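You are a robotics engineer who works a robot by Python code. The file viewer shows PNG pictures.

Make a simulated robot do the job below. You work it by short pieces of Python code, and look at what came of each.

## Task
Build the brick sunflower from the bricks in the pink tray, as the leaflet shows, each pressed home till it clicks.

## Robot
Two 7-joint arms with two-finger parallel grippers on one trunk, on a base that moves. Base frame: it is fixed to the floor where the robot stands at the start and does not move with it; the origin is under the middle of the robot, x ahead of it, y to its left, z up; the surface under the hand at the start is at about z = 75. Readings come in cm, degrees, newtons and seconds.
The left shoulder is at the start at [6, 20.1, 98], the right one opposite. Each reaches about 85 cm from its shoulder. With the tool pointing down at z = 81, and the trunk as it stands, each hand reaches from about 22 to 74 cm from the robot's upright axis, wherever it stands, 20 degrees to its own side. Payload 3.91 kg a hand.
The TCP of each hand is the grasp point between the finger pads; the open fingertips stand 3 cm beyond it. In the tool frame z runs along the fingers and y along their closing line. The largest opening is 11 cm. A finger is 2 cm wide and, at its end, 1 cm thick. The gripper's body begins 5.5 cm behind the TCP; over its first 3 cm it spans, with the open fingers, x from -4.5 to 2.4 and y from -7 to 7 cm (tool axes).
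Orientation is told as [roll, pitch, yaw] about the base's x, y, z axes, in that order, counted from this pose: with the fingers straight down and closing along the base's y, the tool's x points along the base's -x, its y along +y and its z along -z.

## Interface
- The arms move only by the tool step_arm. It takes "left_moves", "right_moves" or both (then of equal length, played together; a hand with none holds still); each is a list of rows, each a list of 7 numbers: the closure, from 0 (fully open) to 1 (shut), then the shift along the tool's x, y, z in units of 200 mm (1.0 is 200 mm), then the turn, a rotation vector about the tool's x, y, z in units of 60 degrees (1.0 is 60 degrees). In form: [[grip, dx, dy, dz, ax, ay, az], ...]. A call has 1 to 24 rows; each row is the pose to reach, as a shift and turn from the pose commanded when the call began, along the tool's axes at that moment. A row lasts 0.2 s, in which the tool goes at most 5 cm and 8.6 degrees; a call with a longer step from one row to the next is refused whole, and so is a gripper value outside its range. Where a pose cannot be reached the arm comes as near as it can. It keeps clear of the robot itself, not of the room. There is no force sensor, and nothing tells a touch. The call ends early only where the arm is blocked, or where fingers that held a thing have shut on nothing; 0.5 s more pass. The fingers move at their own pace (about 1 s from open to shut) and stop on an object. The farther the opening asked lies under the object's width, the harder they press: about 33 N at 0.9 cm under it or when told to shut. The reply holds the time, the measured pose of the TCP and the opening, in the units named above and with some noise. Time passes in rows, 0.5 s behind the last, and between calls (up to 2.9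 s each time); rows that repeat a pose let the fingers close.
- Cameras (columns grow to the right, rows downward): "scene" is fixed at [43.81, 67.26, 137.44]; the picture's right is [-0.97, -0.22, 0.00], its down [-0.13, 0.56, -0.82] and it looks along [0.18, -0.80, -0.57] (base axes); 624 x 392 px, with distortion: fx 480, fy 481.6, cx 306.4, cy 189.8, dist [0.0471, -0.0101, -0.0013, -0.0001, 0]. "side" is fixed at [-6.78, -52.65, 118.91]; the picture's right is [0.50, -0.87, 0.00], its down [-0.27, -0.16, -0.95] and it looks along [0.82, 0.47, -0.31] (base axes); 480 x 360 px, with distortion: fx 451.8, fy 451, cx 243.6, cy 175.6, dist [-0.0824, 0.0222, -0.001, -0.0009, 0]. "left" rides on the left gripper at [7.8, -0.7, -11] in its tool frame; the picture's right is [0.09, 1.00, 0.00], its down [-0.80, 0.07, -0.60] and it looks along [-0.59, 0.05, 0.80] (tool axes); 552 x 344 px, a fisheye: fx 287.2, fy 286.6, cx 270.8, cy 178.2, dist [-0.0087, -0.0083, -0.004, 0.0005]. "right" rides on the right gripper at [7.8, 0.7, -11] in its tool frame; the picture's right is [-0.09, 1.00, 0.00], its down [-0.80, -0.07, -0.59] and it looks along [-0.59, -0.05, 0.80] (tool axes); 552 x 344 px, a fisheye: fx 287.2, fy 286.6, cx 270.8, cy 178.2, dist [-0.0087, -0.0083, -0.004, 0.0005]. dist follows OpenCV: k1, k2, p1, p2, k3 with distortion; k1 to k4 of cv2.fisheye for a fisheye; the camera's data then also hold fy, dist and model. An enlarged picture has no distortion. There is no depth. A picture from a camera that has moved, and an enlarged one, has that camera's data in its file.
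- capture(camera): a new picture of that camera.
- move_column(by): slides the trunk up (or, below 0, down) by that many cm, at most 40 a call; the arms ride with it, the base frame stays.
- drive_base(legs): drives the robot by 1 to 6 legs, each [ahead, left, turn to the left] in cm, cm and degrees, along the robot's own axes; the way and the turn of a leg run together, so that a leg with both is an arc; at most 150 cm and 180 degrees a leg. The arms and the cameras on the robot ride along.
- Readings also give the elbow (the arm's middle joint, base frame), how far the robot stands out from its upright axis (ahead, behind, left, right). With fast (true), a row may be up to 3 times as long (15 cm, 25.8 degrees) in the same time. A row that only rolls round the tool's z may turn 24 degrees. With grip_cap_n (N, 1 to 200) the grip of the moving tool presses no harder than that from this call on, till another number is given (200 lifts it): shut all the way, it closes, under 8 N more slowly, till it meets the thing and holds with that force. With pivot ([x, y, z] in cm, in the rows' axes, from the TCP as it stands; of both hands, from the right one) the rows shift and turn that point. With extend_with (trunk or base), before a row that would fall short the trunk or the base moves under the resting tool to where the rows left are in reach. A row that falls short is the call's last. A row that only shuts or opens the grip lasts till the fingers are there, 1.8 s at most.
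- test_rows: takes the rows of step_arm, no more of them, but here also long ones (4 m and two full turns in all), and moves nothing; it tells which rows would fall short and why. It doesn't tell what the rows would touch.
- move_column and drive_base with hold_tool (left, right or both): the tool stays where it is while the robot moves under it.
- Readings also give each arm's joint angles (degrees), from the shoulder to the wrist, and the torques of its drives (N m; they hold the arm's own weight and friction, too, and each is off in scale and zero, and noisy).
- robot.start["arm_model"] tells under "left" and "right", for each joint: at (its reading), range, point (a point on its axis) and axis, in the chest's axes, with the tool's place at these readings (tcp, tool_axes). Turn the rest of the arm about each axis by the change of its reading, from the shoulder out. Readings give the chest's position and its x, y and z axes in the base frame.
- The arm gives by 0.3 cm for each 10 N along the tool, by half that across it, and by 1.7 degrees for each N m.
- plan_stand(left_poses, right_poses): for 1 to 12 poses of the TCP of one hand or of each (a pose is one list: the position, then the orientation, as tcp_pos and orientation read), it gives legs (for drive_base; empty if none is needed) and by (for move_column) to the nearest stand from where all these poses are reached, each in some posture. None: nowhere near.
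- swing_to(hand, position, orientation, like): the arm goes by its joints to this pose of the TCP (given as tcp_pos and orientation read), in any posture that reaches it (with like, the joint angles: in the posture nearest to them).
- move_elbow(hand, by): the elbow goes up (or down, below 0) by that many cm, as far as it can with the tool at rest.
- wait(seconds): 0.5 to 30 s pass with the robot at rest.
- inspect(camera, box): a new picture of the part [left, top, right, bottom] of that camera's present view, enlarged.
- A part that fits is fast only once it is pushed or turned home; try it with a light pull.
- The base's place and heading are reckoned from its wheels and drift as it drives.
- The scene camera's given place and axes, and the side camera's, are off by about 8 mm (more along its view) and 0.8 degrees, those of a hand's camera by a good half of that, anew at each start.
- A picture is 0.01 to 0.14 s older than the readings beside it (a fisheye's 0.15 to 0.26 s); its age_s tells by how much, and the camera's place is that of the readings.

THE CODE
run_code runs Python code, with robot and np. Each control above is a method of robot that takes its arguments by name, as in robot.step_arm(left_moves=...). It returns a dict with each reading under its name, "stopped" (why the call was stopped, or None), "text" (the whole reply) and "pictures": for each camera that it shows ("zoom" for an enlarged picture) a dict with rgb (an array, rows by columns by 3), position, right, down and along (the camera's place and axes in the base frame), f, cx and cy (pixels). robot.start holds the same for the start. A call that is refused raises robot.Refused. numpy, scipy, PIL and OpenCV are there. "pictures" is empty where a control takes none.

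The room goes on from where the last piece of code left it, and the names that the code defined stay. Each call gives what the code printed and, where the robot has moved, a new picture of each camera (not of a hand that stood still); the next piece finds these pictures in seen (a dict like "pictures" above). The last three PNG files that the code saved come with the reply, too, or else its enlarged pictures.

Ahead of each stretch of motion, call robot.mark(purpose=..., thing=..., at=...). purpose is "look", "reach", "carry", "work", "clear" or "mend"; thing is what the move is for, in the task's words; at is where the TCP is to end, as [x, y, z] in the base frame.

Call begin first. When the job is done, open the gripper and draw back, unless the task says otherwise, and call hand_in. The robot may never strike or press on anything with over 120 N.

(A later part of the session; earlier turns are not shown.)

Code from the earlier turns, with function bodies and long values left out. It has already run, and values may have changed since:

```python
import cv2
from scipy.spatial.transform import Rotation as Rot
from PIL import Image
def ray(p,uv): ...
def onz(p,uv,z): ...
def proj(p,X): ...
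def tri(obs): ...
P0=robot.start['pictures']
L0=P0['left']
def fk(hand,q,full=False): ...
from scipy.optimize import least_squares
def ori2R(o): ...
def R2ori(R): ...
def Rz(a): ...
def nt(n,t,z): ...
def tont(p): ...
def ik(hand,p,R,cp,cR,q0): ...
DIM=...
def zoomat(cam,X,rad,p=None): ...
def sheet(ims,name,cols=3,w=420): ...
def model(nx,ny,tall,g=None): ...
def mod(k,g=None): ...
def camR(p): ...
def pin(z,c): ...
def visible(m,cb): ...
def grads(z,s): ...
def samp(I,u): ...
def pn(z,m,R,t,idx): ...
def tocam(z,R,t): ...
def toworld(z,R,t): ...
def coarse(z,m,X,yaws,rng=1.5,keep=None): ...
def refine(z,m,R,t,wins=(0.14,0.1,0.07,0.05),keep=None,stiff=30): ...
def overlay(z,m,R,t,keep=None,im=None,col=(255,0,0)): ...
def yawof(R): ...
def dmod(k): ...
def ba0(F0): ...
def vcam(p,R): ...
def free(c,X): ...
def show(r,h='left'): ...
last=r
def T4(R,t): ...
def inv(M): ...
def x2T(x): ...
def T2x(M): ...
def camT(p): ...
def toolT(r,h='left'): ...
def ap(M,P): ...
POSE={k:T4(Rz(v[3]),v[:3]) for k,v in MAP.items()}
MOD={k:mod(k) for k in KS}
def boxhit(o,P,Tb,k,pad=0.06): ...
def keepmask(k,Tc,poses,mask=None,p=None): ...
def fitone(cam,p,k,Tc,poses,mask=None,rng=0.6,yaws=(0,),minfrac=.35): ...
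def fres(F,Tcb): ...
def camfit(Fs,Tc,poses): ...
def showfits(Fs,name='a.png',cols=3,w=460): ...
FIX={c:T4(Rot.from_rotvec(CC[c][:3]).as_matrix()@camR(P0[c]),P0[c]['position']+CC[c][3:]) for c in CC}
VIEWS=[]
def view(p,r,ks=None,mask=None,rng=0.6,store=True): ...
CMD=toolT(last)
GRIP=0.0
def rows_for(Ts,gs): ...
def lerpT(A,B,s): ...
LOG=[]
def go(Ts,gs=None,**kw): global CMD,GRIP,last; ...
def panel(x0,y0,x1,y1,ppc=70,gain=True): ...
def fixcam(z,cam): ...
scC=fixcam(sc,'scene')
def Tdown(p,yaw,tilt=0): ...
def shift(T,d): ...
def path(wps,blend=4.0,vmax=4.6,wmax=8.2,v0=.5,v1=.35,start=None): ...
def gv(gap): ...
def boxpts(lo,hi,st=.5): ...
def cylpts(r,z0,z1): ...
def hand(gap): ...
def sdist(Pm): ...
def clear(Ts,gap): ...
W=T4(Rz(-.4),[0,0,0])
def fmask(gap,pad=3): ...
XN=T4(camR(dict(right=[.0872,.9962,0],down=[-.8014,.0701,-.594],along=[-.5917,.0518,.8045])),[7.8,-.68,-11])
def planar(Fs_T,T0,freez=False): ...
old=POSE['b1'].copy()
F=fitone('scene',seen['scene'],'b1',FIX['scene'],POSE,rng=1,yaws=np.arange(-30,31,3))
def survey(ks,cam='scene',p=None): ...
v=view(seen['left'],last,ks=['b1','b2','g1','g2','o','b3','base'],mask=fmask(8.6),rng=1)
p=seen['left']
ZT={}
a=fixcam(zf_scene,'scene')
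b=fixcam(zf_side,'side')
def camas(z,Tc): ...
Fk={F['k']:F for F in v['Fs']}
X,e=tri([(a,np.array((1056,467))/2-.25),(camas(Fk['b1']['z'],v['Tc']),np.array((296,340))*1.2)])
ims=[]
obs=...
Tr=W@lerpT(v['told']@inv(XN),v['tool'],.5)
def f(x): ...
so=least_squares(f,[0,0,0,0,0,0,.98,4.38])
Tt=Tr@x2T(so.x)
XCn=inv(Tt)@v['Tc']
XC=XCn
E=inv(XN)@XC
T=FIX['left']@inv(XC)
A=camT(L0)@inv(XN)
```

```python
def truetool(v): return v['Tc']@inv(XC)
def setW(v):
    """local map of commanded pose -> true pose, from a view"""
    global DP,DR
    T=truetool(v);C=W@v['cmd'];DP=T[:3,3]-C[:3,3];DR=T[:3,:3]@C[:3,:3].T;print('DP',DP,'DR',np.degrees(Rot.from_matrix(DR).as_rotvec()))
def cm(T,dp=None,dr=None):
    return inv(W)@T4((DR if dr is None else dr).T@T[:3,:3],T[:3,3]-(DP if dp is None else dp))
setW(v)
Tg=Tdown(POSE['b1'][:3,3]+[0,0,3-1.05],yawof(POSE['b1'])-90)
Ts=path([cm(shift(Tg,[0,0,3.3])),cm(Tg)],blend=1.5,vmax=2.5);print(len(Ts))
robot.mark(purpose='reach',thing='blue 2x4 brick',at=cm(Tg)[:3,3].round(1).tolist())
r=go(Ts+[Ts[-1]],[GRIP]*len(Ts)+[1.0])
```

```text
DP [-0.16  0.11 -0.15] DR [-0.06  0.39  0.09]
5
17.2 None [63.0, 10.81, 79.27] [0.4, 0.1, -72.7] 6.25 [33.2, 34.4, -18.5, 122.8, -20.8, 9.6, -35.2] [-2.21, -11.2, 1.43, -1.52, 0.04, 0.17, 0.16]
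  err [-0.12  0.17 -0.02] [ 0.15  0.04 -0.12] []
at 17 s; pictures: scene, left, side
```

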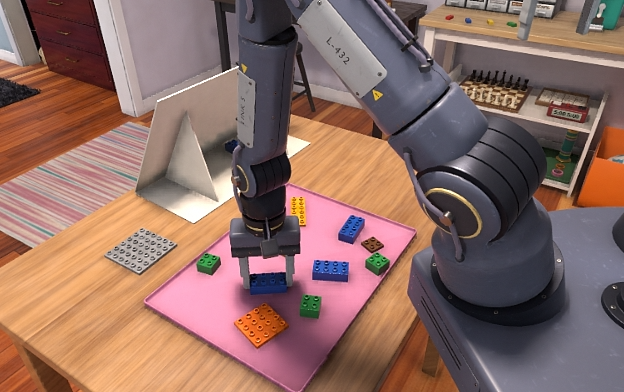

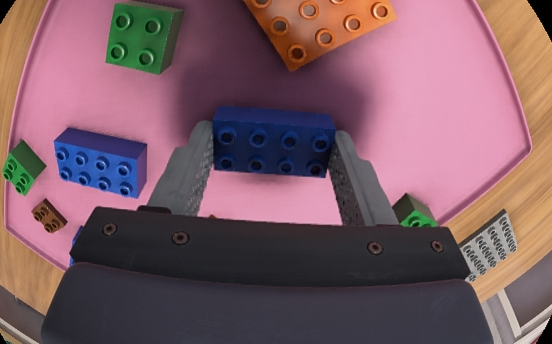

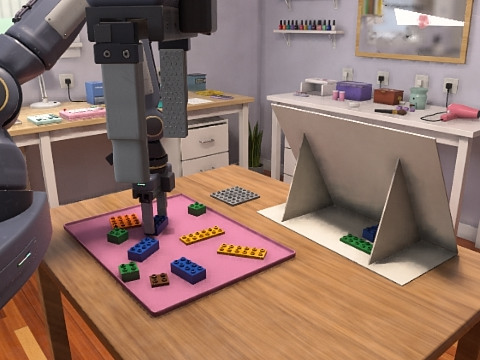

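```python
def inhand(k,p,Hg,gap,rng=.4):
    """Hg: guess of the brick in the tool frame"""
    ps={k:Tdown([0,0,0],0)@Hg};Tc=Tdown([0,0,0],0)@XC
    Tcb=inv(XC)@Hg;kp=keepmask(k,Tc,ps,fmask(gap+.2),p);m=MOD[k]
    z=zoomat('left',(camT(p)@Tcb)[:3,3],.8*np.hypot(*DIM[k][:2])+.9,p)
    gx,gy=grads(z,2.5);ppc=z['f']/Tcb[2,3];sh=np.arange(-rng*ppc,rng*ppc+1,3.);D=np.stack(np.meshgrid(sh,sh),-1).reshape(-1,2)
    idx=np.where(kp&visible(m,inv(Tcb)[:3,3]))[0];u,n=pn(z,m,Tcb[:3,:3],Tcb[:3,3],idx);U=u[:,None]+D[None]
    j=np.sqrt(np.linalg.norm(samp(gx,U)*n[:,None,:1]+samp(gy,U)*n[:,None,1:],axis=2)).mean(0).argmax()
    F=refine(z,m,Tcb[:3,:3],Tcb[:3,3]+np.r_[D[j]/ppc,0],keep=kp,stiff=5,wins=(.14,.1,.07,.05,.04));F['k']=k;F['keep']=kp;F['T']=T4(F['R'],F['t'])
    H=XC@F['T'];print('in hand',H[:3,3],'change',H[:3,3]-Hg[:3,3],np.degrees(Rot.from_matrix(H[:3,:3]@Hg[:3,:3].T).as_rotvec()),round(F['med'],2))
    return H,F
Hg=inv(Tg)@POSE['b1'];H,Fh=inhand('b1',seen['left'],Hg,6.25)
v=view(seen['left'],last,ks=['b2','g2','o','g1'],mask=fmask(6.45));setW(v);print(T2x(truetool(v)@H),T2x(POSE['b1']));showfits([Fh]+v['Fs'],cols=4,w=400)
B0=POSE['base'].copy()
def slot(a,b,h,yaw): return B0@T4(Rz(yaw),[a*1.6,b*1.6,h])
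TGT=slot(1,0,1.92,90);Tp=TGT@inv(Hg);print(R2ori(Tp[:3,:3]))
Th=inv(W)@shift(Tp,[0,0,1.5])
Ts=path([shift(CMD,[0,0,5.5]),shift(Th,[0,0,4]),Th],blend=3.5);print(len(Ts),clear(Ts,6.3))
t=robot.test_rows(left_moves=rows_for(Ts,[1]*len(Ts)))['text'];print(t)
if t.startswith('every'):
    robot.mark(purpose='carry',thing='blue 2x4 brick',at=(inv(W)@Tp)[:3,3].round(1).tolist());go(Ts)
```

```text
in hand [ 0.   -0.01  1.95] change [ 0.   -0.01 -0.  ] [0.02 0.17 0.14] 0.25
view {'b2': 0.09, 'g2': 0.18, 'o': 0.25} shift [ 0.04 -0.05 -0.13 -0.14 -0.06  0.06]
DP [-0.23  0.07 -0.16] DR [ 0.14  0.2  -0.02]
[ 0.34 -0.17 16.86 63.09 10.11 77.19] [ 0.    0.   17.12 63.17 10.16 77.19]
[  0.    0.  -19.5]
10 {'fl': 15.8, 'fr': 9.1, 'body': 4.4, 'cam': 11.4, 'wrist': 5.0}
every row is in reach
20.1 None [91.29, 6.26, 80.76] [0.1, 0.1, -19.2] 6.25 [43.4, 57.8, -18.3, 49.9, 3.5, 57.6, -7.1] [-4.36, -19.88, 0.53, -6.31, 0.02, 0.13, 0.2]
  err [ 0.02  0.28 -0.14] [ 0.13  0.06 -0.1 ] []
at 20 s; pictures: scene, left, side, a.png
```

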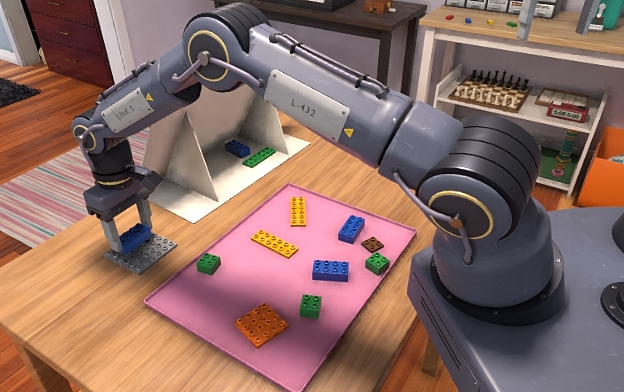

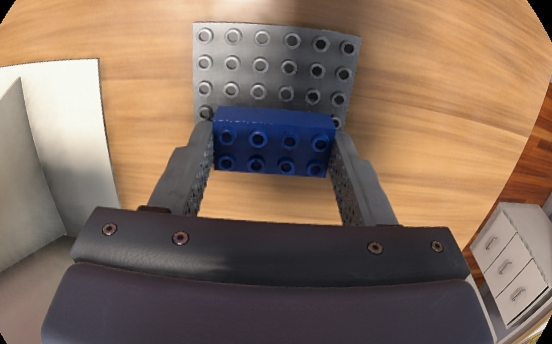

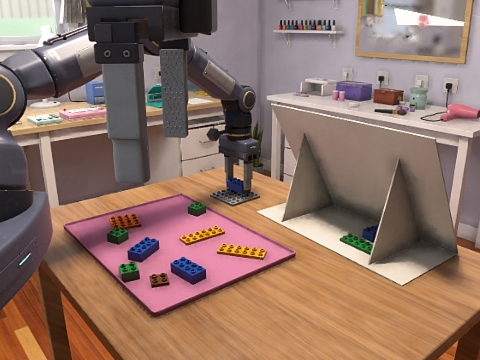

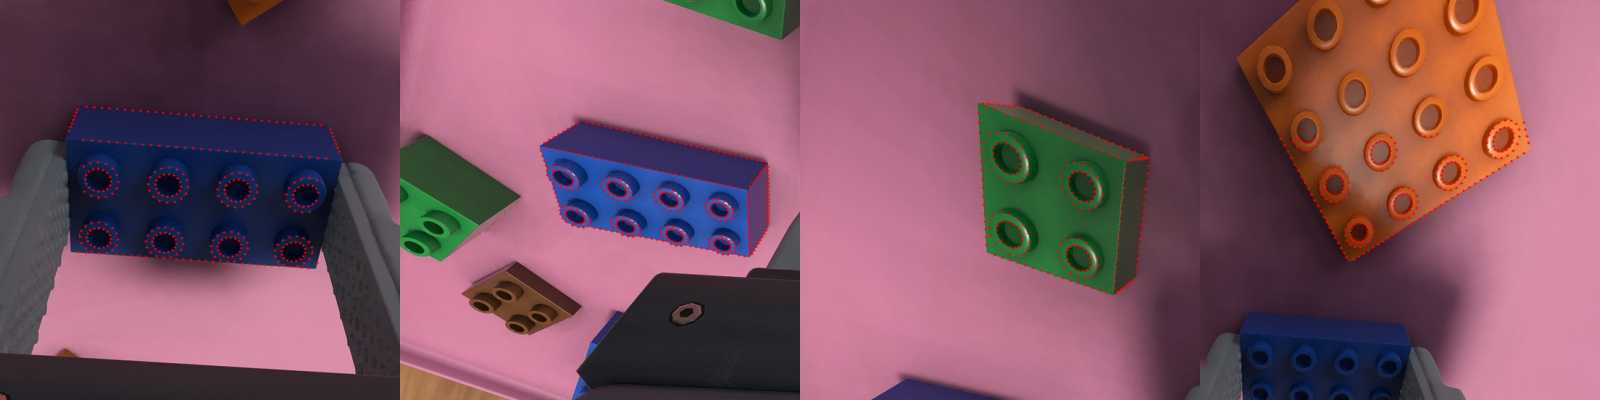

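```python
def err(T,Tg):
    """offset of T from Tg in the baseplate's axes: turn (deg), shift (cm)"""
    Rb=B0[:3,:3];return np.r_[Rb.T@np.degrees(Rot.from_matrix(T[:3,:3]@Tg[:3,:3].T).as_rotvec()),Rb.T@(T[:3,3]-Tg[:3,3])]
def handhit(o,P,Tt,gap):
    Ti=inv(Tt);o=ap(Ti,o);P=ap(Ti,P);d=P-o;d[abs(d)<1e-9]=1e-9;res=np.zeros(len(P),bool);g=gap/2
    for l,h in(([-1.1,g-.05,0],[1.1,g+1.2,3.1]),([-1.1,-g-1.2,0],[1.1,-g+.05,3.1]),([-1.2,g-.05,-6],[1.2,g+1.6,.9]),([-1.2,-g-1.6,-6],[1.2,-g+.05,.9]),([-2.5,-6,-10],[2.5,6,-4.5]),([-4.6,-2,-10],[0,2,-5]),([-4,-4,-26],[4,4,-9]),([3,-2.3,-14.5],[10.8,1,-10])):
        a=(np.array(l)-o)/d;b=(np.array(h)-o)/d;t0=np.minimum(a,b).max(1);t1=np.maximum(a,b).min(1);res|=(t0<t1)&(t0<1)&(t1>0)
    return res
_km=keepmask;HANDAT=None
def keepmask(k,Tc,poses,mask=None,p=None):
    kp=_km(k,Tc,poses,mask,p)
    if mask is None and HANDAT is not None: kp&=~handhit(Tc[:3,3],ap(poses[k],MOD[k]['P']),*HANDAT)
    return kp
def fixed6(k,rng=.3,cams=('scene','side')):
    FT=[(fitone(c,P0[c],k,FIX[c],POSE,rng=rng,minfrac=.1),FIX[c]) for c in cams];FT=[x for x in FT if x[0] is not None];T0=POSE[k]
    if not FT: return None,[]
    f=lambda x:np.concatenate([fres(F,inv(Tc)@T0@x2T(x)) for F,Tc in FT])
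    so=least_squares(f,np.zeros(6));so=least_squares(f,so.x,loss='soft_l1',f_scale=.5)
    return T0@x2T(so.x),[F for F,_ in FT]
def measure(k,refs,Hg,rng=.4,name='a.png',fixed=True):
    global H,HANDAT,v
    p=robot.capture(camera='left')['pictures']['left'];gap=last['left_finger_gap']
    H,Fh=inhand(k,p,Hg,gap);POSE[k]=W@camT(p)@inv(XN)@H
    v=view(p,last,ks=refs,mask=fmask(gap+.2),rng=rng);setW(v);POSE[k]=truetool(v)@H;HANDAT=(truetool(v),gap)
    with np.printoptions(precision=3):
        print('hand cam:',err(POSE[k],TGT));Ff=[]
        if fixed:
            T,Ff=fixed6(k)
            if T is not None: print('fixed   :',err(T,TGT));v['fixed']=T
        print('readings:',err(W@lerpT(v['told']@inv(XN),v['tool'],.5)@H,TGT))
    showfits([Fh]+v['Fs']+Ff,name,cols=4,w=420)
measure('b1',['base'],H)
```

```text
in hand [ 0.02 -0.01  1.94] change [ 0.01 -0.   -0.01] [ 0.05 -0.06  0.04] 0.22
view {'base': 0.18} shift [ 0.11  0.01  0.05 -0.04 -0.16  0.  ]
DP [-0.1   0.27 -0.22] DR [0.04 0.13 0.07]
hand cam: [-0.076  0.245 -0.114 -0.205  0.202  1.287]
fixed   : [ 0.229  0.225  0.146 -0.205  0.195  1.291]
readings: [-0.037  0.172 -0.177 -0.076  0.257  1.386]
at 20 s; pictures: a.png
```

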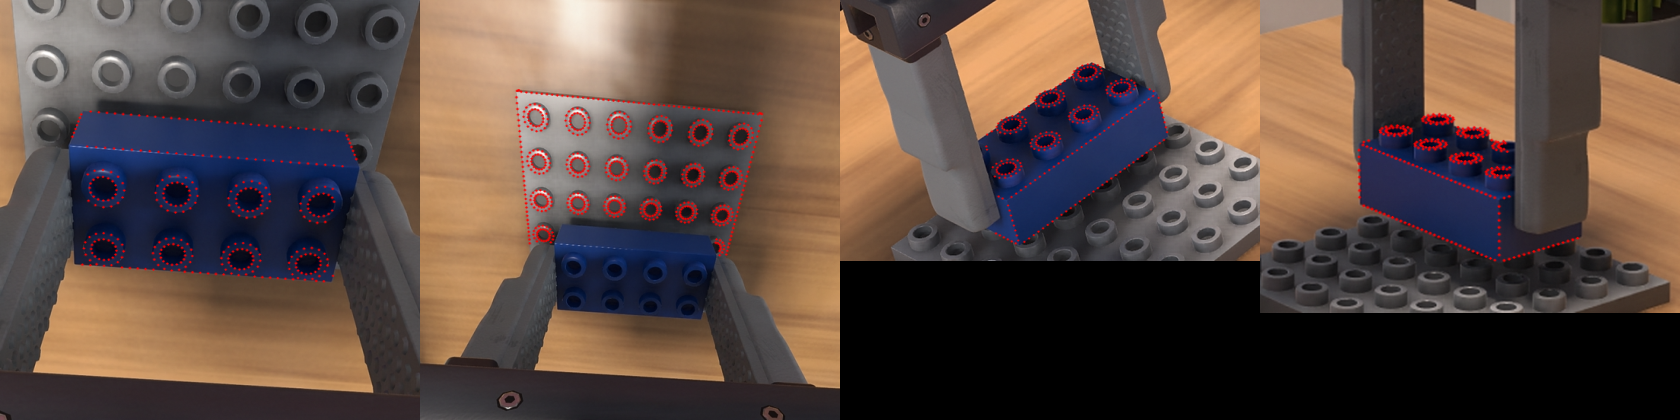

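```python
def aim(k,rot=1.0):
    """commanded pose that brings the held brick from where it is measured to TGT"""
    T=POSE[k];rv=Rot.from_matrix(TGT[:3,:3]@T[:3,:3].T).as_rotvec()*rot;R=Rot.from_rotvec(rv).as_matrix()
    D=T4(R,TGT[:3,3]-R@T[:3,3]);return inv(W)@D@W@CMD
A=aim('b1',.7)
robot.mark(purpose='carry',thing='blue 2x4 brick',at=A[:3,3].round(1).tolist())
go([shift(A,[0,0,h]) for h in(.9,.55,.25,0)])
measure('b1',['base'],H)
```

```text
21.1 None [91.41, 5.75, 80.03] [0.2, 0.1, -19.0] 6.25 [43.5, 59.5, -18.3, 48.4, 3.5, 57.5, -6.6] [-3.61, -15.66, 0.24, -4.57, -0.06, -0.16, 0.18]
  err [0.02 0.03 0.42] [0.23 0.21 0.02] []
in hand [ 0.02 -0.01  1.94] change [0. 0. 0.] [-0.07 -0.12 -0.06] 0.22
view {'base': 0.18} shift [ 0.02 -0.12 -0.07  0.04 -0.3   0.04]
DP [-0.13  0.14  0.19] DR [ 0.04  0.13 -0.03]
hand cam: [ 0.049 -0.048 -0.072  0.016 -0.124  0.411]
fixed   : [ 0.312 -0.116  0.146  0.03  -0.124  0.392]
readings: [ 0.196  0.016 -0.038  0.211 -0.144  0.637]
at 21 s; pictures: scene, left, side, a.png
```

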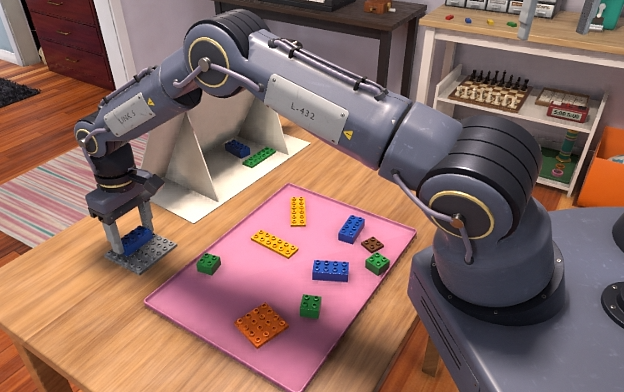

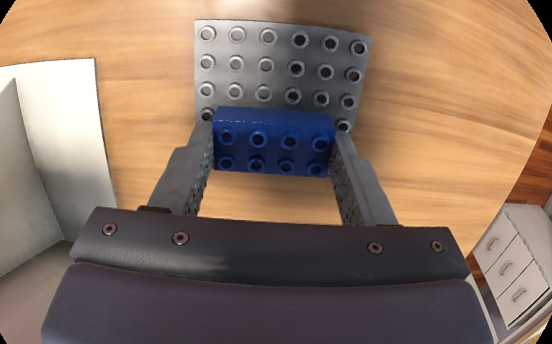

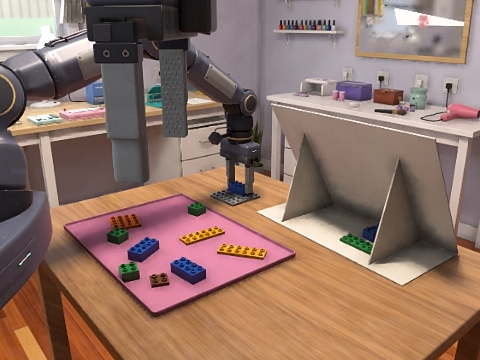

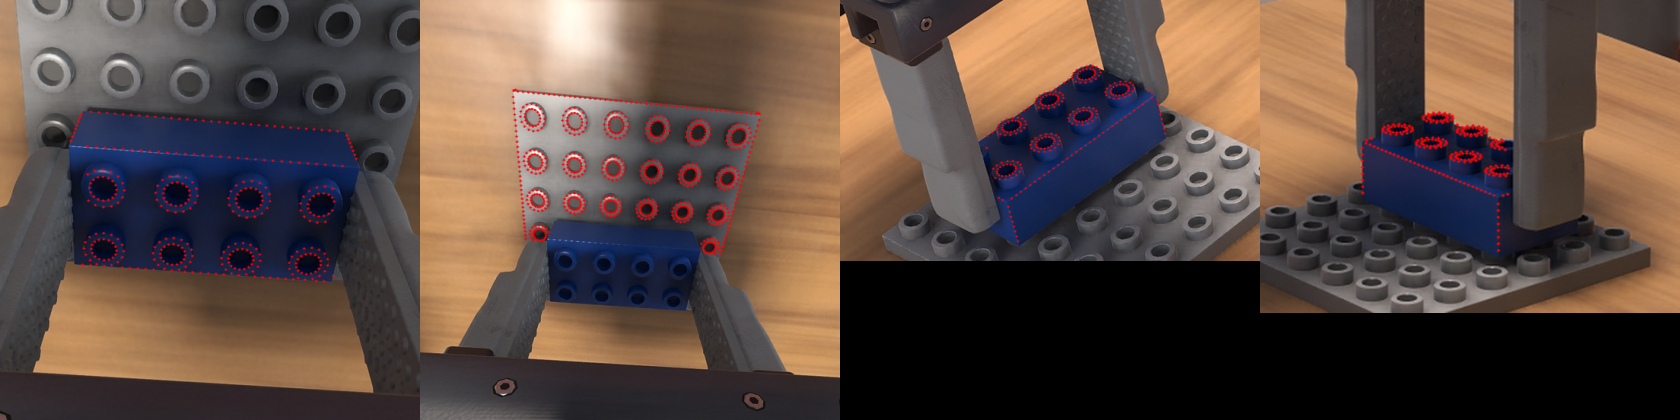

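```python
def bd(a,b,c): return W[:3,:3].T@B0[:3,:3]@np.array([a,b,c],float)
A2=shift(A,bd(-.02,.13,0))
robot.mark(purpose='work',thing='blue 2x4 brick',at=A2[:3,3].round(1).tolist())
go([shift(A2,[0,0,h]) for h in(.1,-.1,-.35,-.6)])
measure('b1',['base'],H)
```

```text
22.1 None [91.43, 5.76, 80.03] [0.2, 0.1, -19.0] 6.25 [43.6, 59.7, -18.2, 47.9, 3.5, 57.7, -6.6] [-2.83, -10.68, -0.02, -2.97, -0.19, -0.49, 0.3]
  err [ 0.01 -0.09  1.02] [0.23 0.21 0.02] []
in hand [ 0.02 -0.01  1.94] change [-0. -0.  0.] [0.01 0.04 0.01] 0.23
view {'base': 0.18} shift [ 0.08 -0.09 -0.06  0.03 -0.3   0.05]
DP [-0.14  0.01  0.78] DR [0.1  0.12 0.02]
hand cam: [ 0.091  0.003 -0.03   0.03  -0.12   0.408]
fixed   : [ 0.328 -0.138  0.177  0.048 -0.113  0.391]
readings: [ 0.196  0.03  -0.027  0.23  -0.134  0.639]
at 22 s; pictures: scene, side, a.png
```

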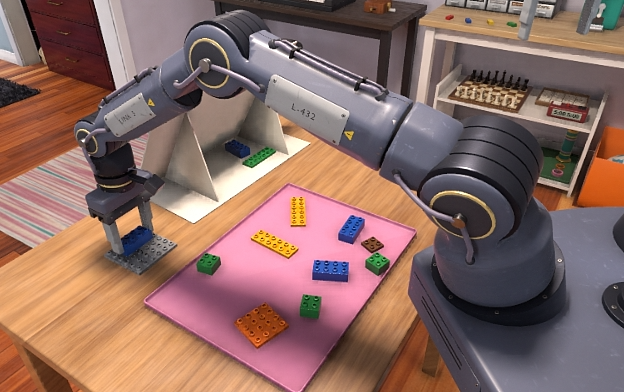

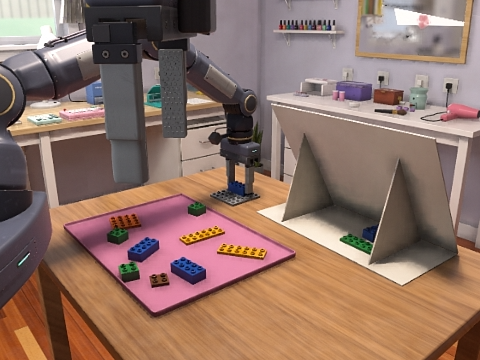

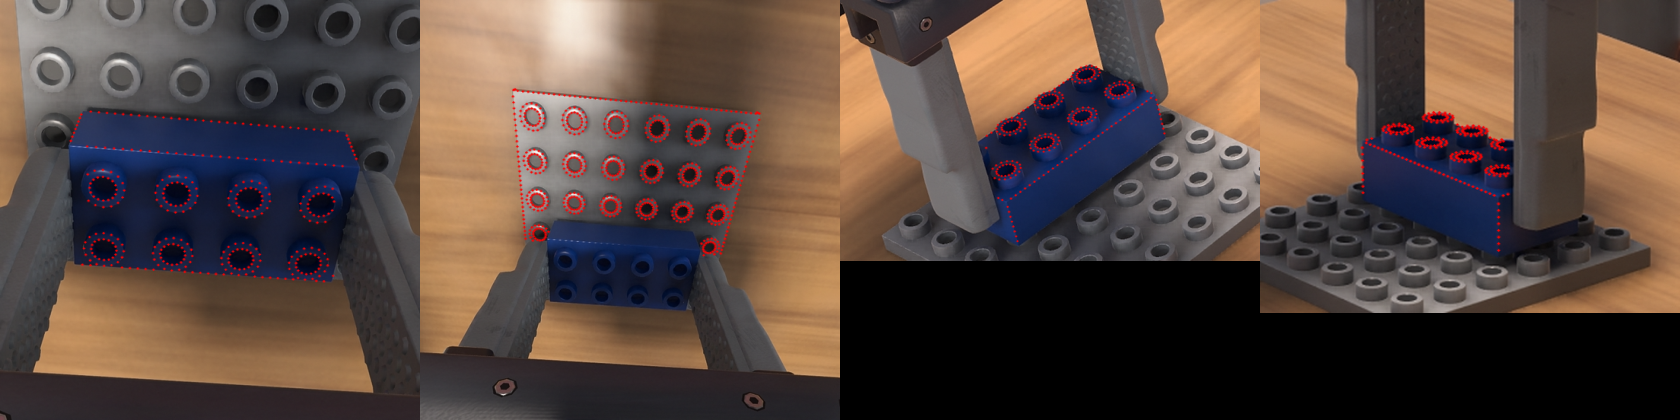

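```python
robot.mark(purpose='mend',thing='blue 2x4 brick',at=shift(A2,[0,0,.6])[:3,3].round(1).tolist())
go([shift(A2,[0,0,h]) for h in(.2,.6)])
measure('b1',['base'],H)
```

```text
22.9 None [91.36, 5.94, 80.16] [0.2, 0.1, -19.1] 6.25 [43.6, 58.9, -18.2, 48.8, 3.5, 57.7, -6.9] [-4.53, -19.34, 0.69, -5.84, 0.0, 0.11, 0.19]
  err [-0.06  0.09 -0.05] [ 0.23  0.21 -0.08] []
in hand [ 0.02 -0.01  1.94] change [-0.  0.  0.] [-0.    0.02  0.01] 0.23
view {'base': 0.18} shift [-0.02 -0.11  0.05 -0.11 -0.21  0.17]
DP [-0.11  0.09 -0.39] DR [ 0.05  0.29 -0.05]
hand cam: [-0.012  0.172 -0.115  0.029 -0.042  0.436]
fixed   : [ 0.237 -0.003  0.173  0.019  0.044  0.668]
readings: [ 0.116  0.172 -0.074  0.078  0.044  0.732]
at 23 s; pictures: scene, side, a.png
```

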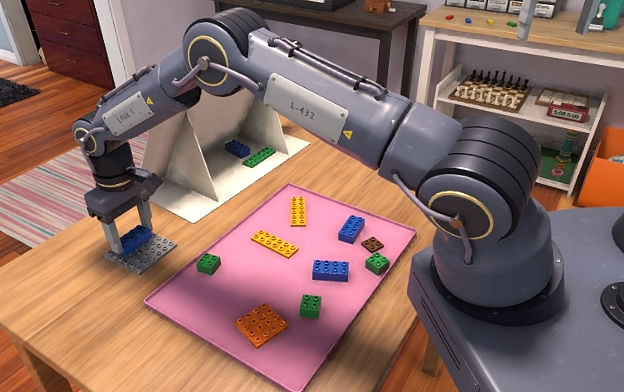

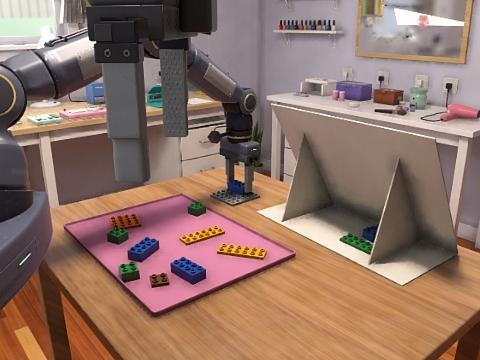

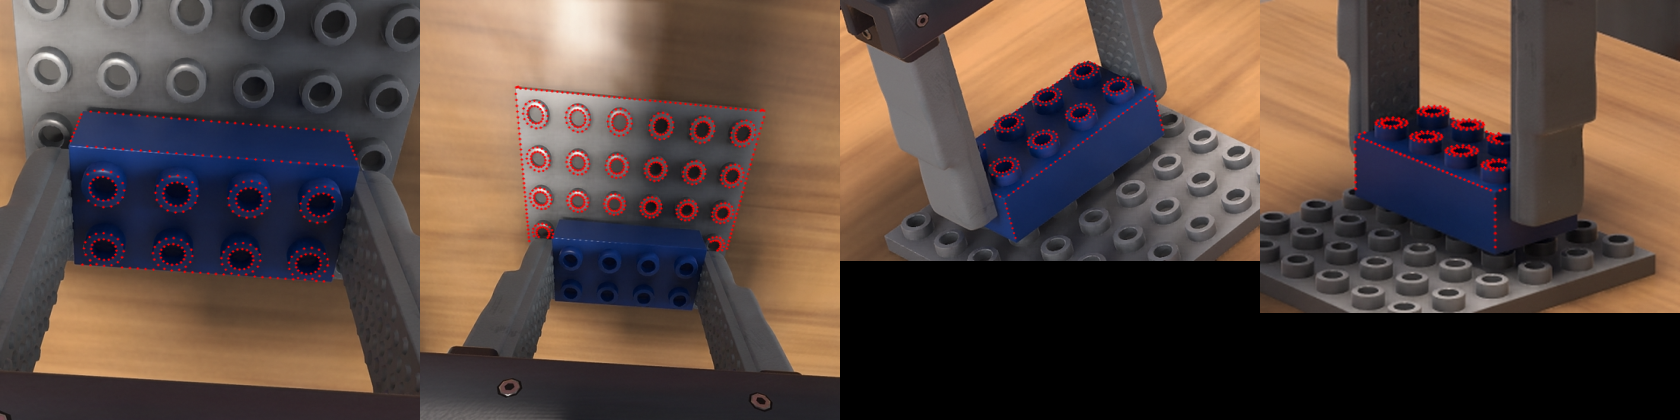

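```python
r=robot.capture(camera='left');print(r['text'],r['taken'],r['pictures']['left']['age_s'])
measure('b1',['base'],H)
```

```text
taken  0.196
in hand [ 0.02 -0.01  1.94] change [ 0.  0. -0.] [-0.02 -0.01 -0.01] 0.24
view {'base': 0.18} shift [-0.04 -0.11  0.05 -0.11 -0.21  0.17]
DP [-0.11  0.09 -0.39] DR [ 0.05  0.27 -0.05]
hand cam: [ 0.011  0.145 -0.1    0.027 -0.041  0.439]
fixed   : [0.22  0.039 0.193 0.019 0.044 0.669]
readings: [ 0.136  0.165 -0.062  0.077  0.045  0.733]
at 23 s; pictures: a.png
```

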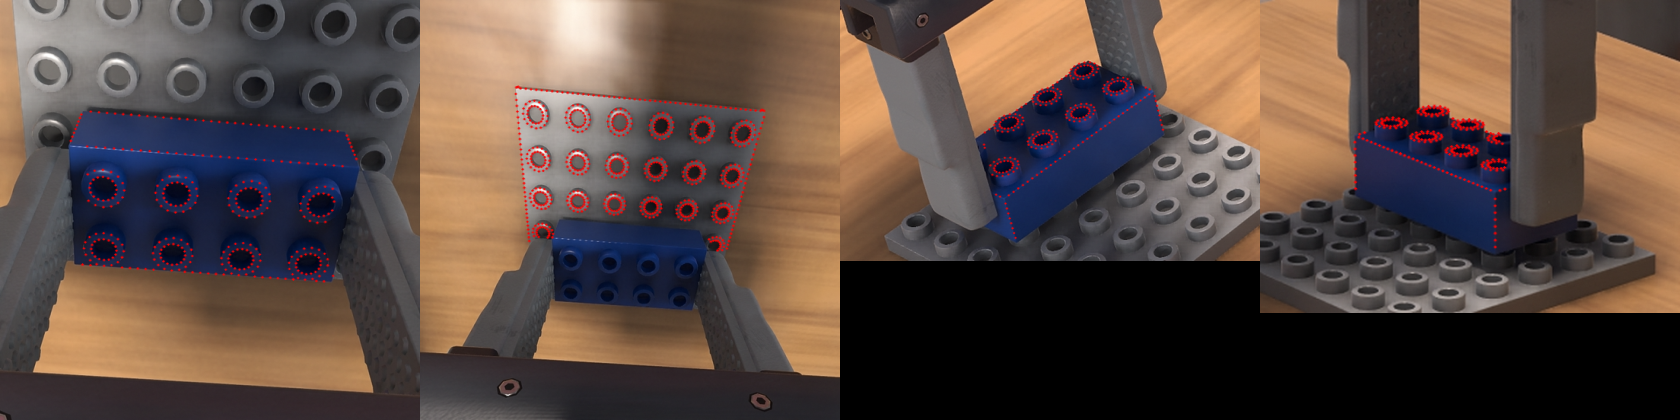

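```python
A3=shift(A2,bd(-.01,-.02,0))
robot.mark(purpose='work',thing='blue 2x4 brick',at=A3[:3,3].round(1).tolist())
go([shift(A3,[0,0,h]) for h in(.4,.15,-.15,-.45,-.6)])
measure('b1',['base'],H)
```

```text
24.0 None [91.27, 5.98, 79.99] [0.2, 0.0, -19.1] 6.25 [43.7, 59.7, -18.2, 48.0, 3.5, 57.7, -6.7] [-3.17, -10.55, 0.04, -3.0, -0.16, -0.48, 0.28]
  err [-0.13  0.14  0.98] [ 0.2   0.11 -0.08] []
in hand [ 0.01 -0.01  1.94] change [-0. -0.  0.] [ 0.02 -0.02  0.01] 0.22
view {'base': 0.18} shift [-0.04 -0.18 -0.01  0.04 -0.21 -0.05]
DP [-0.18  0.05  0.79] DR [ 0.06  0.12 -0.06]
hand cam: [ 0.06  -0.013 -0.12  -0.033 -0.116  0.409]
fixed   : [ 0.294 -0.152  0.076  0.006 -0.048  0.394]
readings: [ 0.199  0.033 -0.079  0.069 -0.048  0.546]
at 24 s; pictures: scene, side, a.png
```

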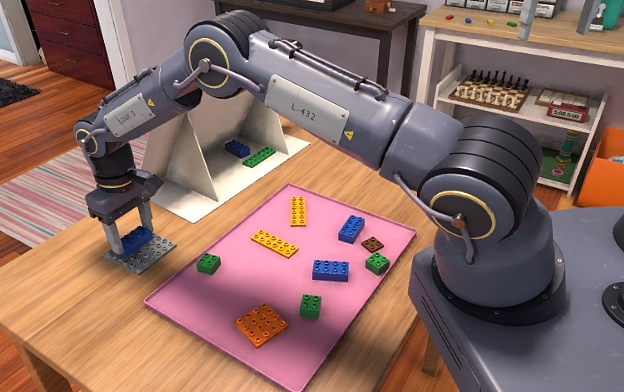

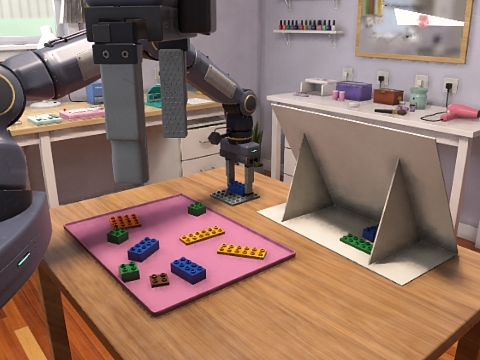

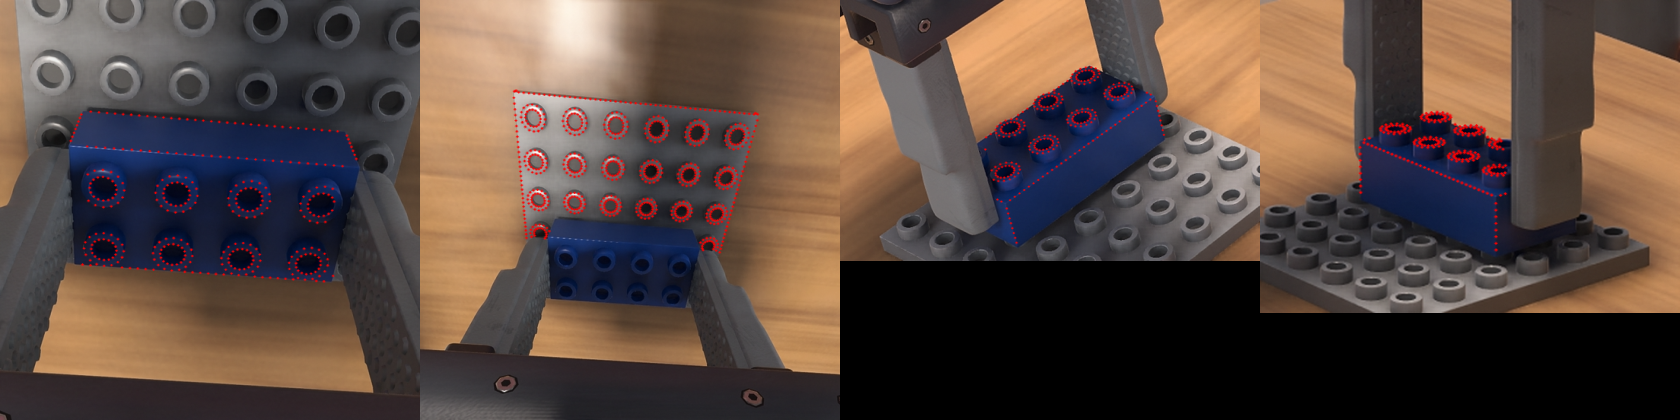

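```python
def force(r,r0):
    q=np.array(r['left_joint angles']);p0,R0_=fk('left',q);p0=p0+3*R0_[:,2]
    J=np.array([((lambda a:a[0]+3*a[1][:,2])(fk('left',q+.01*np.eye(7)[i]))-p0)/np.radians(.01)/100 for i in range(7)])
    dt=np.array(r['left_joint torques'])-r0['left_joint torques'];w=1/np.array([.3,.4,.2,.2,.06,.06,.06])
    F=np.linalg.lstsq(J*w[:,None],-dt*w,rcond=None)[0];return B0[:3,:3].T@np.array(r['chest axes']).T@F
free0=LOG[3][1]
for l in LOG[4:]:print(force(l[1],free0))
A4=shift(A3,bd(0,.05,0))
go([shift(A4,[0,0,h]) for h in(-1.0,-1.35,-1.5)]);print(force(last,free0))
measure('b1',['base'],H)
```

```text
[-1.14 -0.51  8.08]
[-2.58 -1.12 16.84]
[-0.03  0.12  1.26]
[-2.54 -0.9  16.79]
24.9 None [91.3, 5.98, 79.97] [0.3, -0.1, -19.1] 6.25 [43.8, 60.3, -18.2, 47.1, 3.5, 57.9, -6.7] [-1.09, -1.95, 1.64, 0.08, 0.29, -1.71, 0.15]
  err [-0.12  0.1   1.86] [ 0.26 -0.01 -0.08] []
[-8.04  0.36 35.71]
in hand [ 0.01 -0.01  1.93] change [-0.   -0.   -0.01] [-0.14  0.14 -0.04] 0.23
view {'base': 0.17} shift [ 0.02 -0.1  -0.05  0.05 -0.2   0.04]
DP [-0.16 -0.    1.66] DR [ 0.14 -0.05 -0.04]
hand cam: [ 0.327 -0.005 -0.057  0.015 -0.107  0.392]
fixed   : [ 0.476  0.022  0.108  0.049 -0.036  0.381]
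readings: [ 0.434  0.03  -0.067  0.084 -0.056  0.567]
at 25 s; pictures: scene, side, a.png
```

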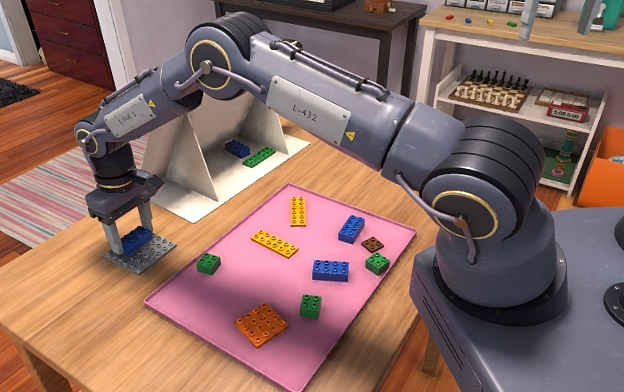

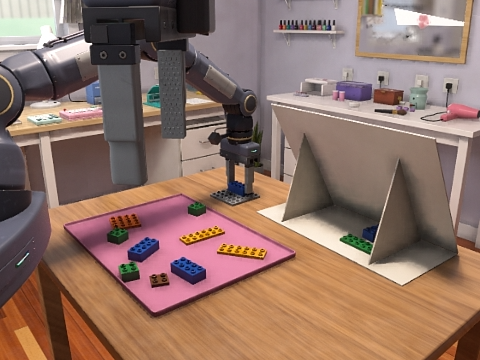

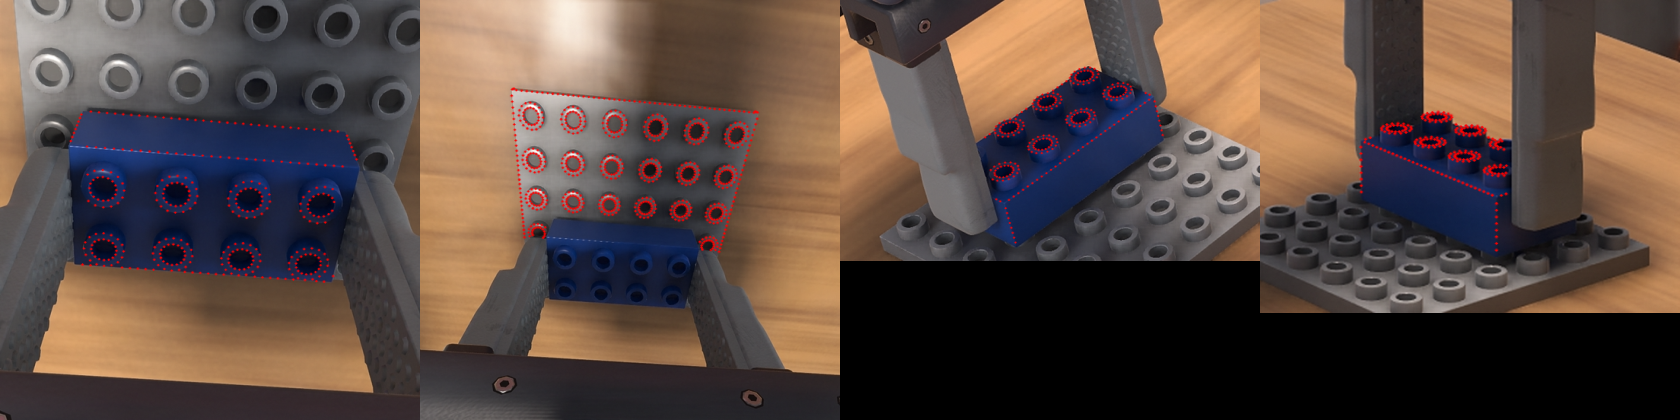

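```python
T,Ff=fixed6('base')
with np.printoptions(precision=3):print(err(T,B0))
ims=[]
for cam in('scene','side'):
    z=zoomat(cam,ap(camT(P0[cam])@inv(FIX[cam]),TGT[:3,3]-[0,0,1.5]),3.0,P0[cam]);ims.append(cv2.resize((255*(z['rgb']/255)**.7).astype(np.uint8),None,fx=2,fy=2,interpolation=cv2.INTER_CUBIC))
Image.fromarray(ims[0]).save('b.png');Image.fromarray(ims[1]).save('c.png')
```

```text
[-0.029 -0.055 -0.079  0.041  0.072 -0.013]
at 25 s; pictures: b.png, c.png
```

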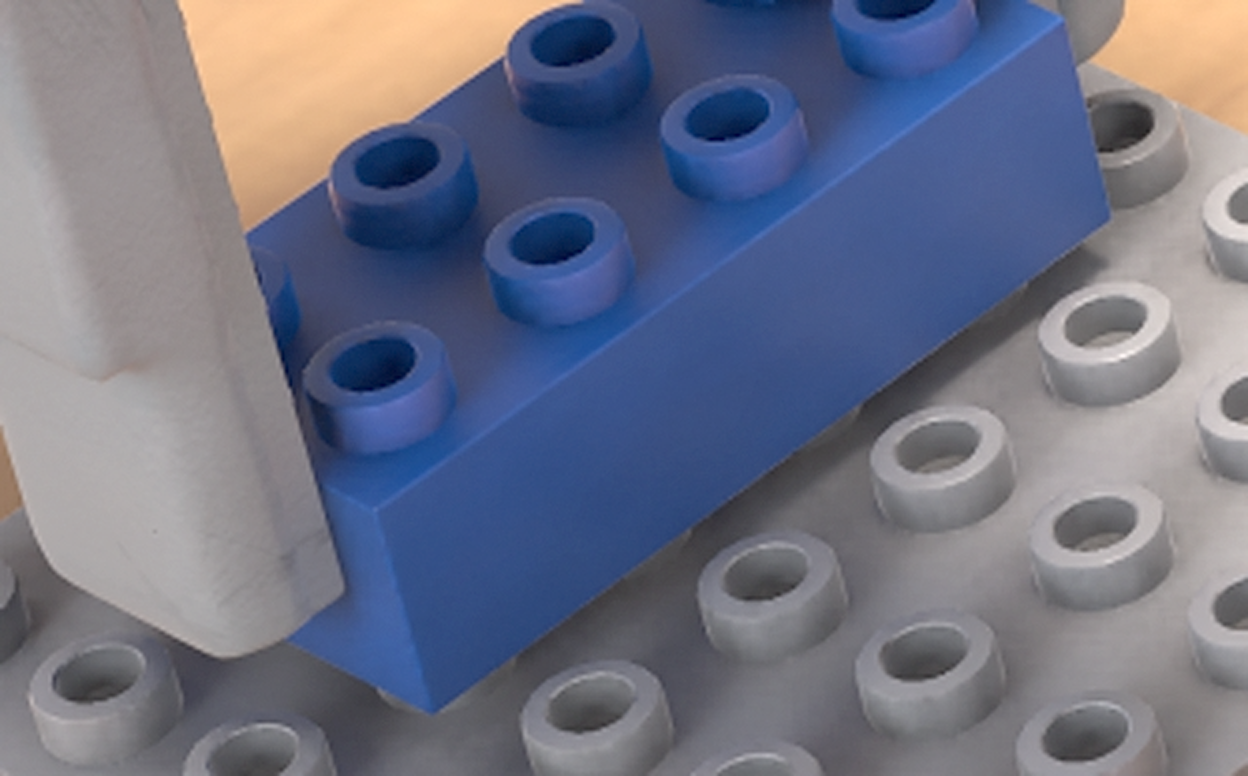

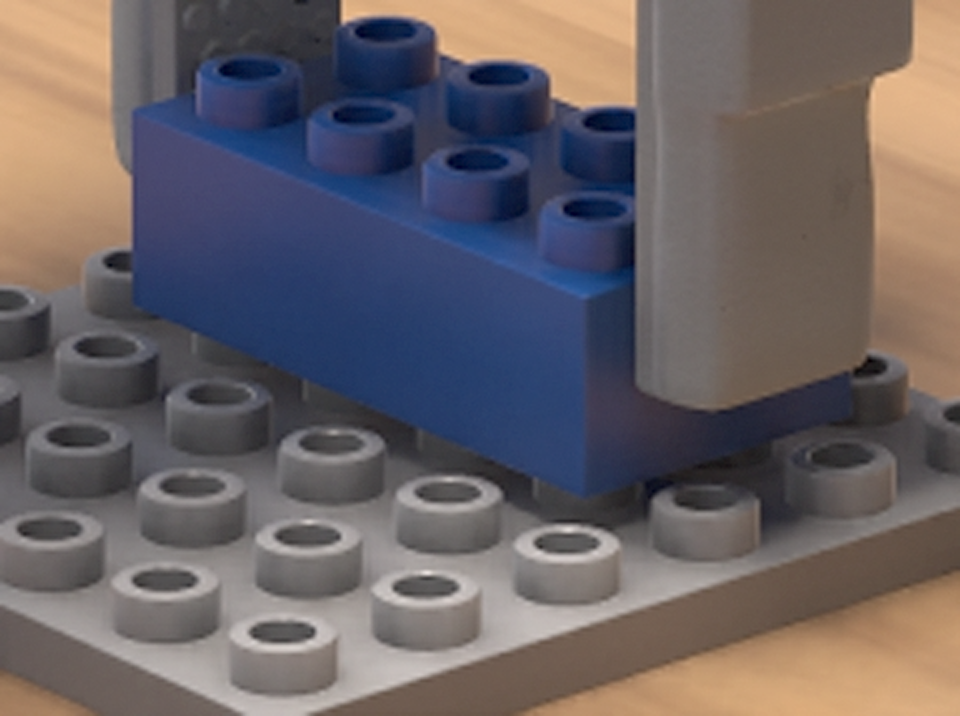

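```python
import glob,os
fs=sorted(glob.glob('*.png'),key=os.path.getmtime)
for f_ in fs[-42:]:
    im=Image.open(f_);print(f_,im.size,str(im.info)[:260])
```

```text
leaf0.png (1460, 1276) {}
leaf1.png (1460, 1276) {}
leaf2.png (1460, 1276) {}
leaf.png (1512, 1080) {}
a.png (1680, 420) {}
b.png (1248, 776) {}
c.png (960, 716) {}
at 25 s; pictures: none, as the robot has not moved
```

```python
BUILT={}   # name -> pose in the baseplate's frame
def rebase(rng=.4):
    """new place of the baseplate (and what is built on it) from the fixed cameras"""
    global B0,TGT
    FT=[]
    for k in ['base']+list(BUILT):
        for c in('scene','side'):
            F=fitone(c,P0[c],k,FIX[c],POSE,rng=rng,minfrac=.2)
            if F is not None and F['med']<.6: FT.append((F,c,np.eye(4) if k=='base' else BUILT[k]))
    f=lambda x:np.concatenate([fres(F,inv(FIX[c])@B0@T4(Rz(x[2]),[x[0],x[1],0])@L) for F,c,L in FT])
    so=least_squares(f,np.zeros(3));so=least_squares(f,so.x,loss='soft_l1',f_scale=.5);Bn=B0@T4(Rz(so.x[2]),[so.x[0],so.x[1],0])
    print('baseplate moved',so.x.round(3).tolist(),round(float(np.median(abs(so.fun))),2))
    TGT=Bn@inv(B0)@TGT;B0=Bn;POSE['base']=B0.copy()
    for k in BUILT: POSE[k]=B0@BUILT[k]
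A5=shift(A4,bd(.03,.06,0))
robot.mark(purpose='mend',thing='blue 2x4 brick',at=shift(A5,[0,0,.55])[:3,3].round(1).tolist())
go([shift(A4,bd(0,-.08,0)),shift(A4,bd(0,-.04,.9)),shift(A5,[0,0,.9]),shift(A5,[0,0,.65]),shift(A5,[0,0,.56]),shift(A5,[0,0,.54])])
POSE['b1']=shift(TGT,[0,0,.55]);rebase()
measure('b1',['base'],H)
```

```text
26.3 None [91.37, 6.06, 80.13] [0.2, 0.1, -19.1] 6.25 [43.6, 59.0, -18.1, 48.7, 3.4, 57.7, -6.8] [-4.53, -19.95, 0.44, -6.34, 0.02, -0.02, 0.22]
  err [-0.1   0.13 -0.02] [ 0.23  0.21 -0.08] []
baseplate moved [0.044, 0.115, -0.076] 0.53
in hand [ 0.02 -0.01  1.87] change [ 0.01  0.   -0.07] [0.54 0.03 0.04] 0.23
view {'base': 0.28} shift [ 0.03 -1.73 -0.83  0.65 -0.47  0.35]
DP [-0.08  0.22 -0.61] DR [-1.62  0.74 -0.3 ]
hand cam: [-2.134  0.182 -0.28  -0.02   0.019  0.233]
fixed   : [ 0.069 -0.236  0.139  0.076  0.028  0.613]
readings: [-0.236  0.306  0.014  0.081 -0.073  0.803]
at 26 s; pictures: scene, right, side, a.png
```

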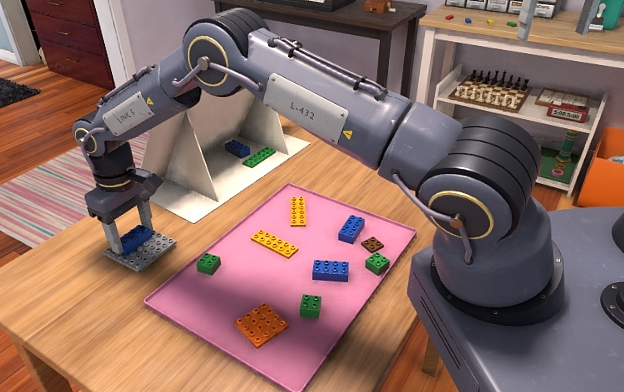

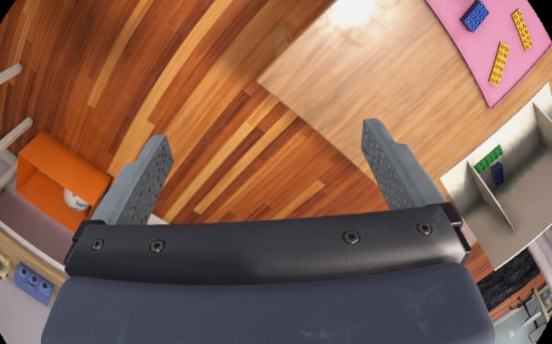

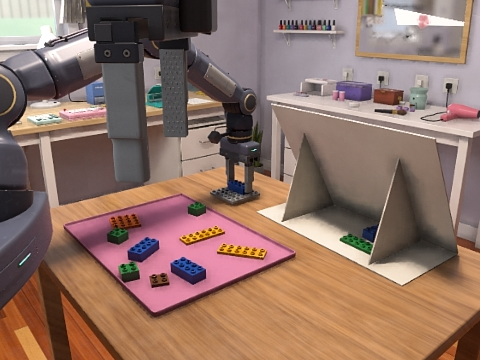

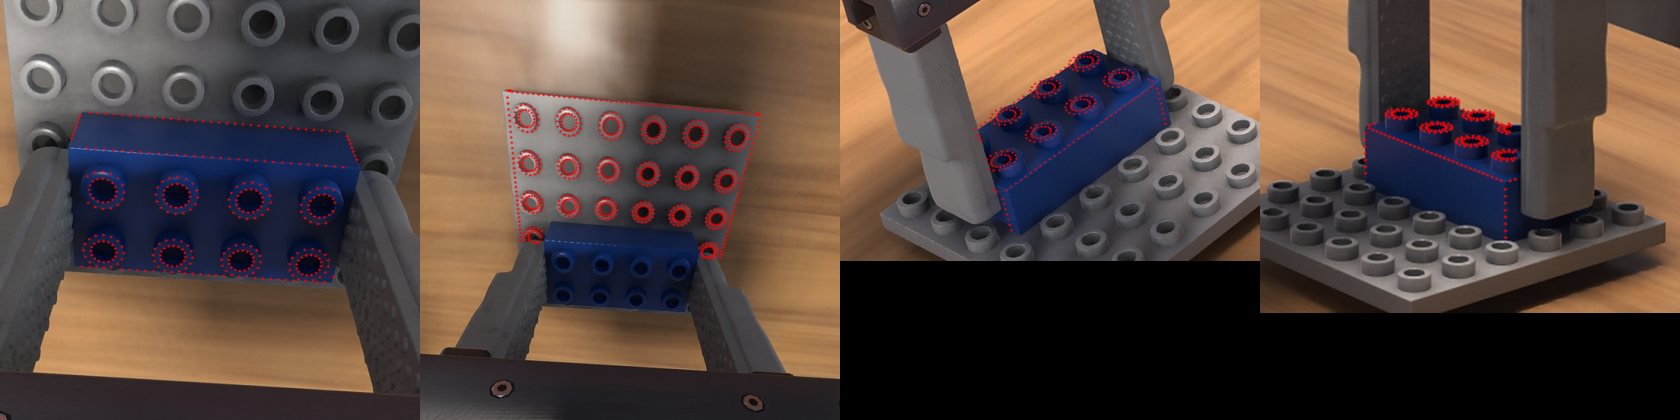

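```python
Bsave=B0.copy()
POSE['b1']=v['fixed'];L=T4(Rz(90),[1.6,0,1.92]);POSE['base']=POSE['b1']@inv(L);HANDAT=(POSE['b1']@inv(H),6.25)
for it in range(2):
    POSE['b1'],F1=fixed6('b1');POSE['base'],F2=fixed6('base')
with np.printoptions(precision=3):
    print(err(POSE['base'],B0),err(POSE['b1'],TGT),'rel',T2x(inv(POSE['base'])@POSE['b1']@T4(Rz(-90),[0,0,0])))
    p=robot.capture(camera='left')['pictures']['left'];H,Fh=inhand('b1',p,H,6.25)
    Tc=POSE['b1']@inv(H)@XC;Fb=fitone('left',p,'base',Tc,POSE,fmask(6.45),.3);print('hand rel',T2x(inv(Fb['T'])@Fh['T']@T4(Rz(-90),[0,0,0])),Fb['med'])
showfits([Fb]+F2,'a.png',3,560)
```

```text
[-0.216  0.168  0.1   -0.062 -0.13   0.697] [-0.018  0.161  0.289 -0.043 -0.115  0.685] rel [ 0.197 -0.007  0.189  1.613  0.005  1.912]
in hand [ 0.023 -0.009  1.858] change [ 0.002  0.002 -0.008] [-0.03   0.034 -0.018] 0.21
hand rel [-0.128 -0.026 -0.158  1.618  0.001  1.918] 0.2525238394070173
at 26 s; pictures: a.png
```

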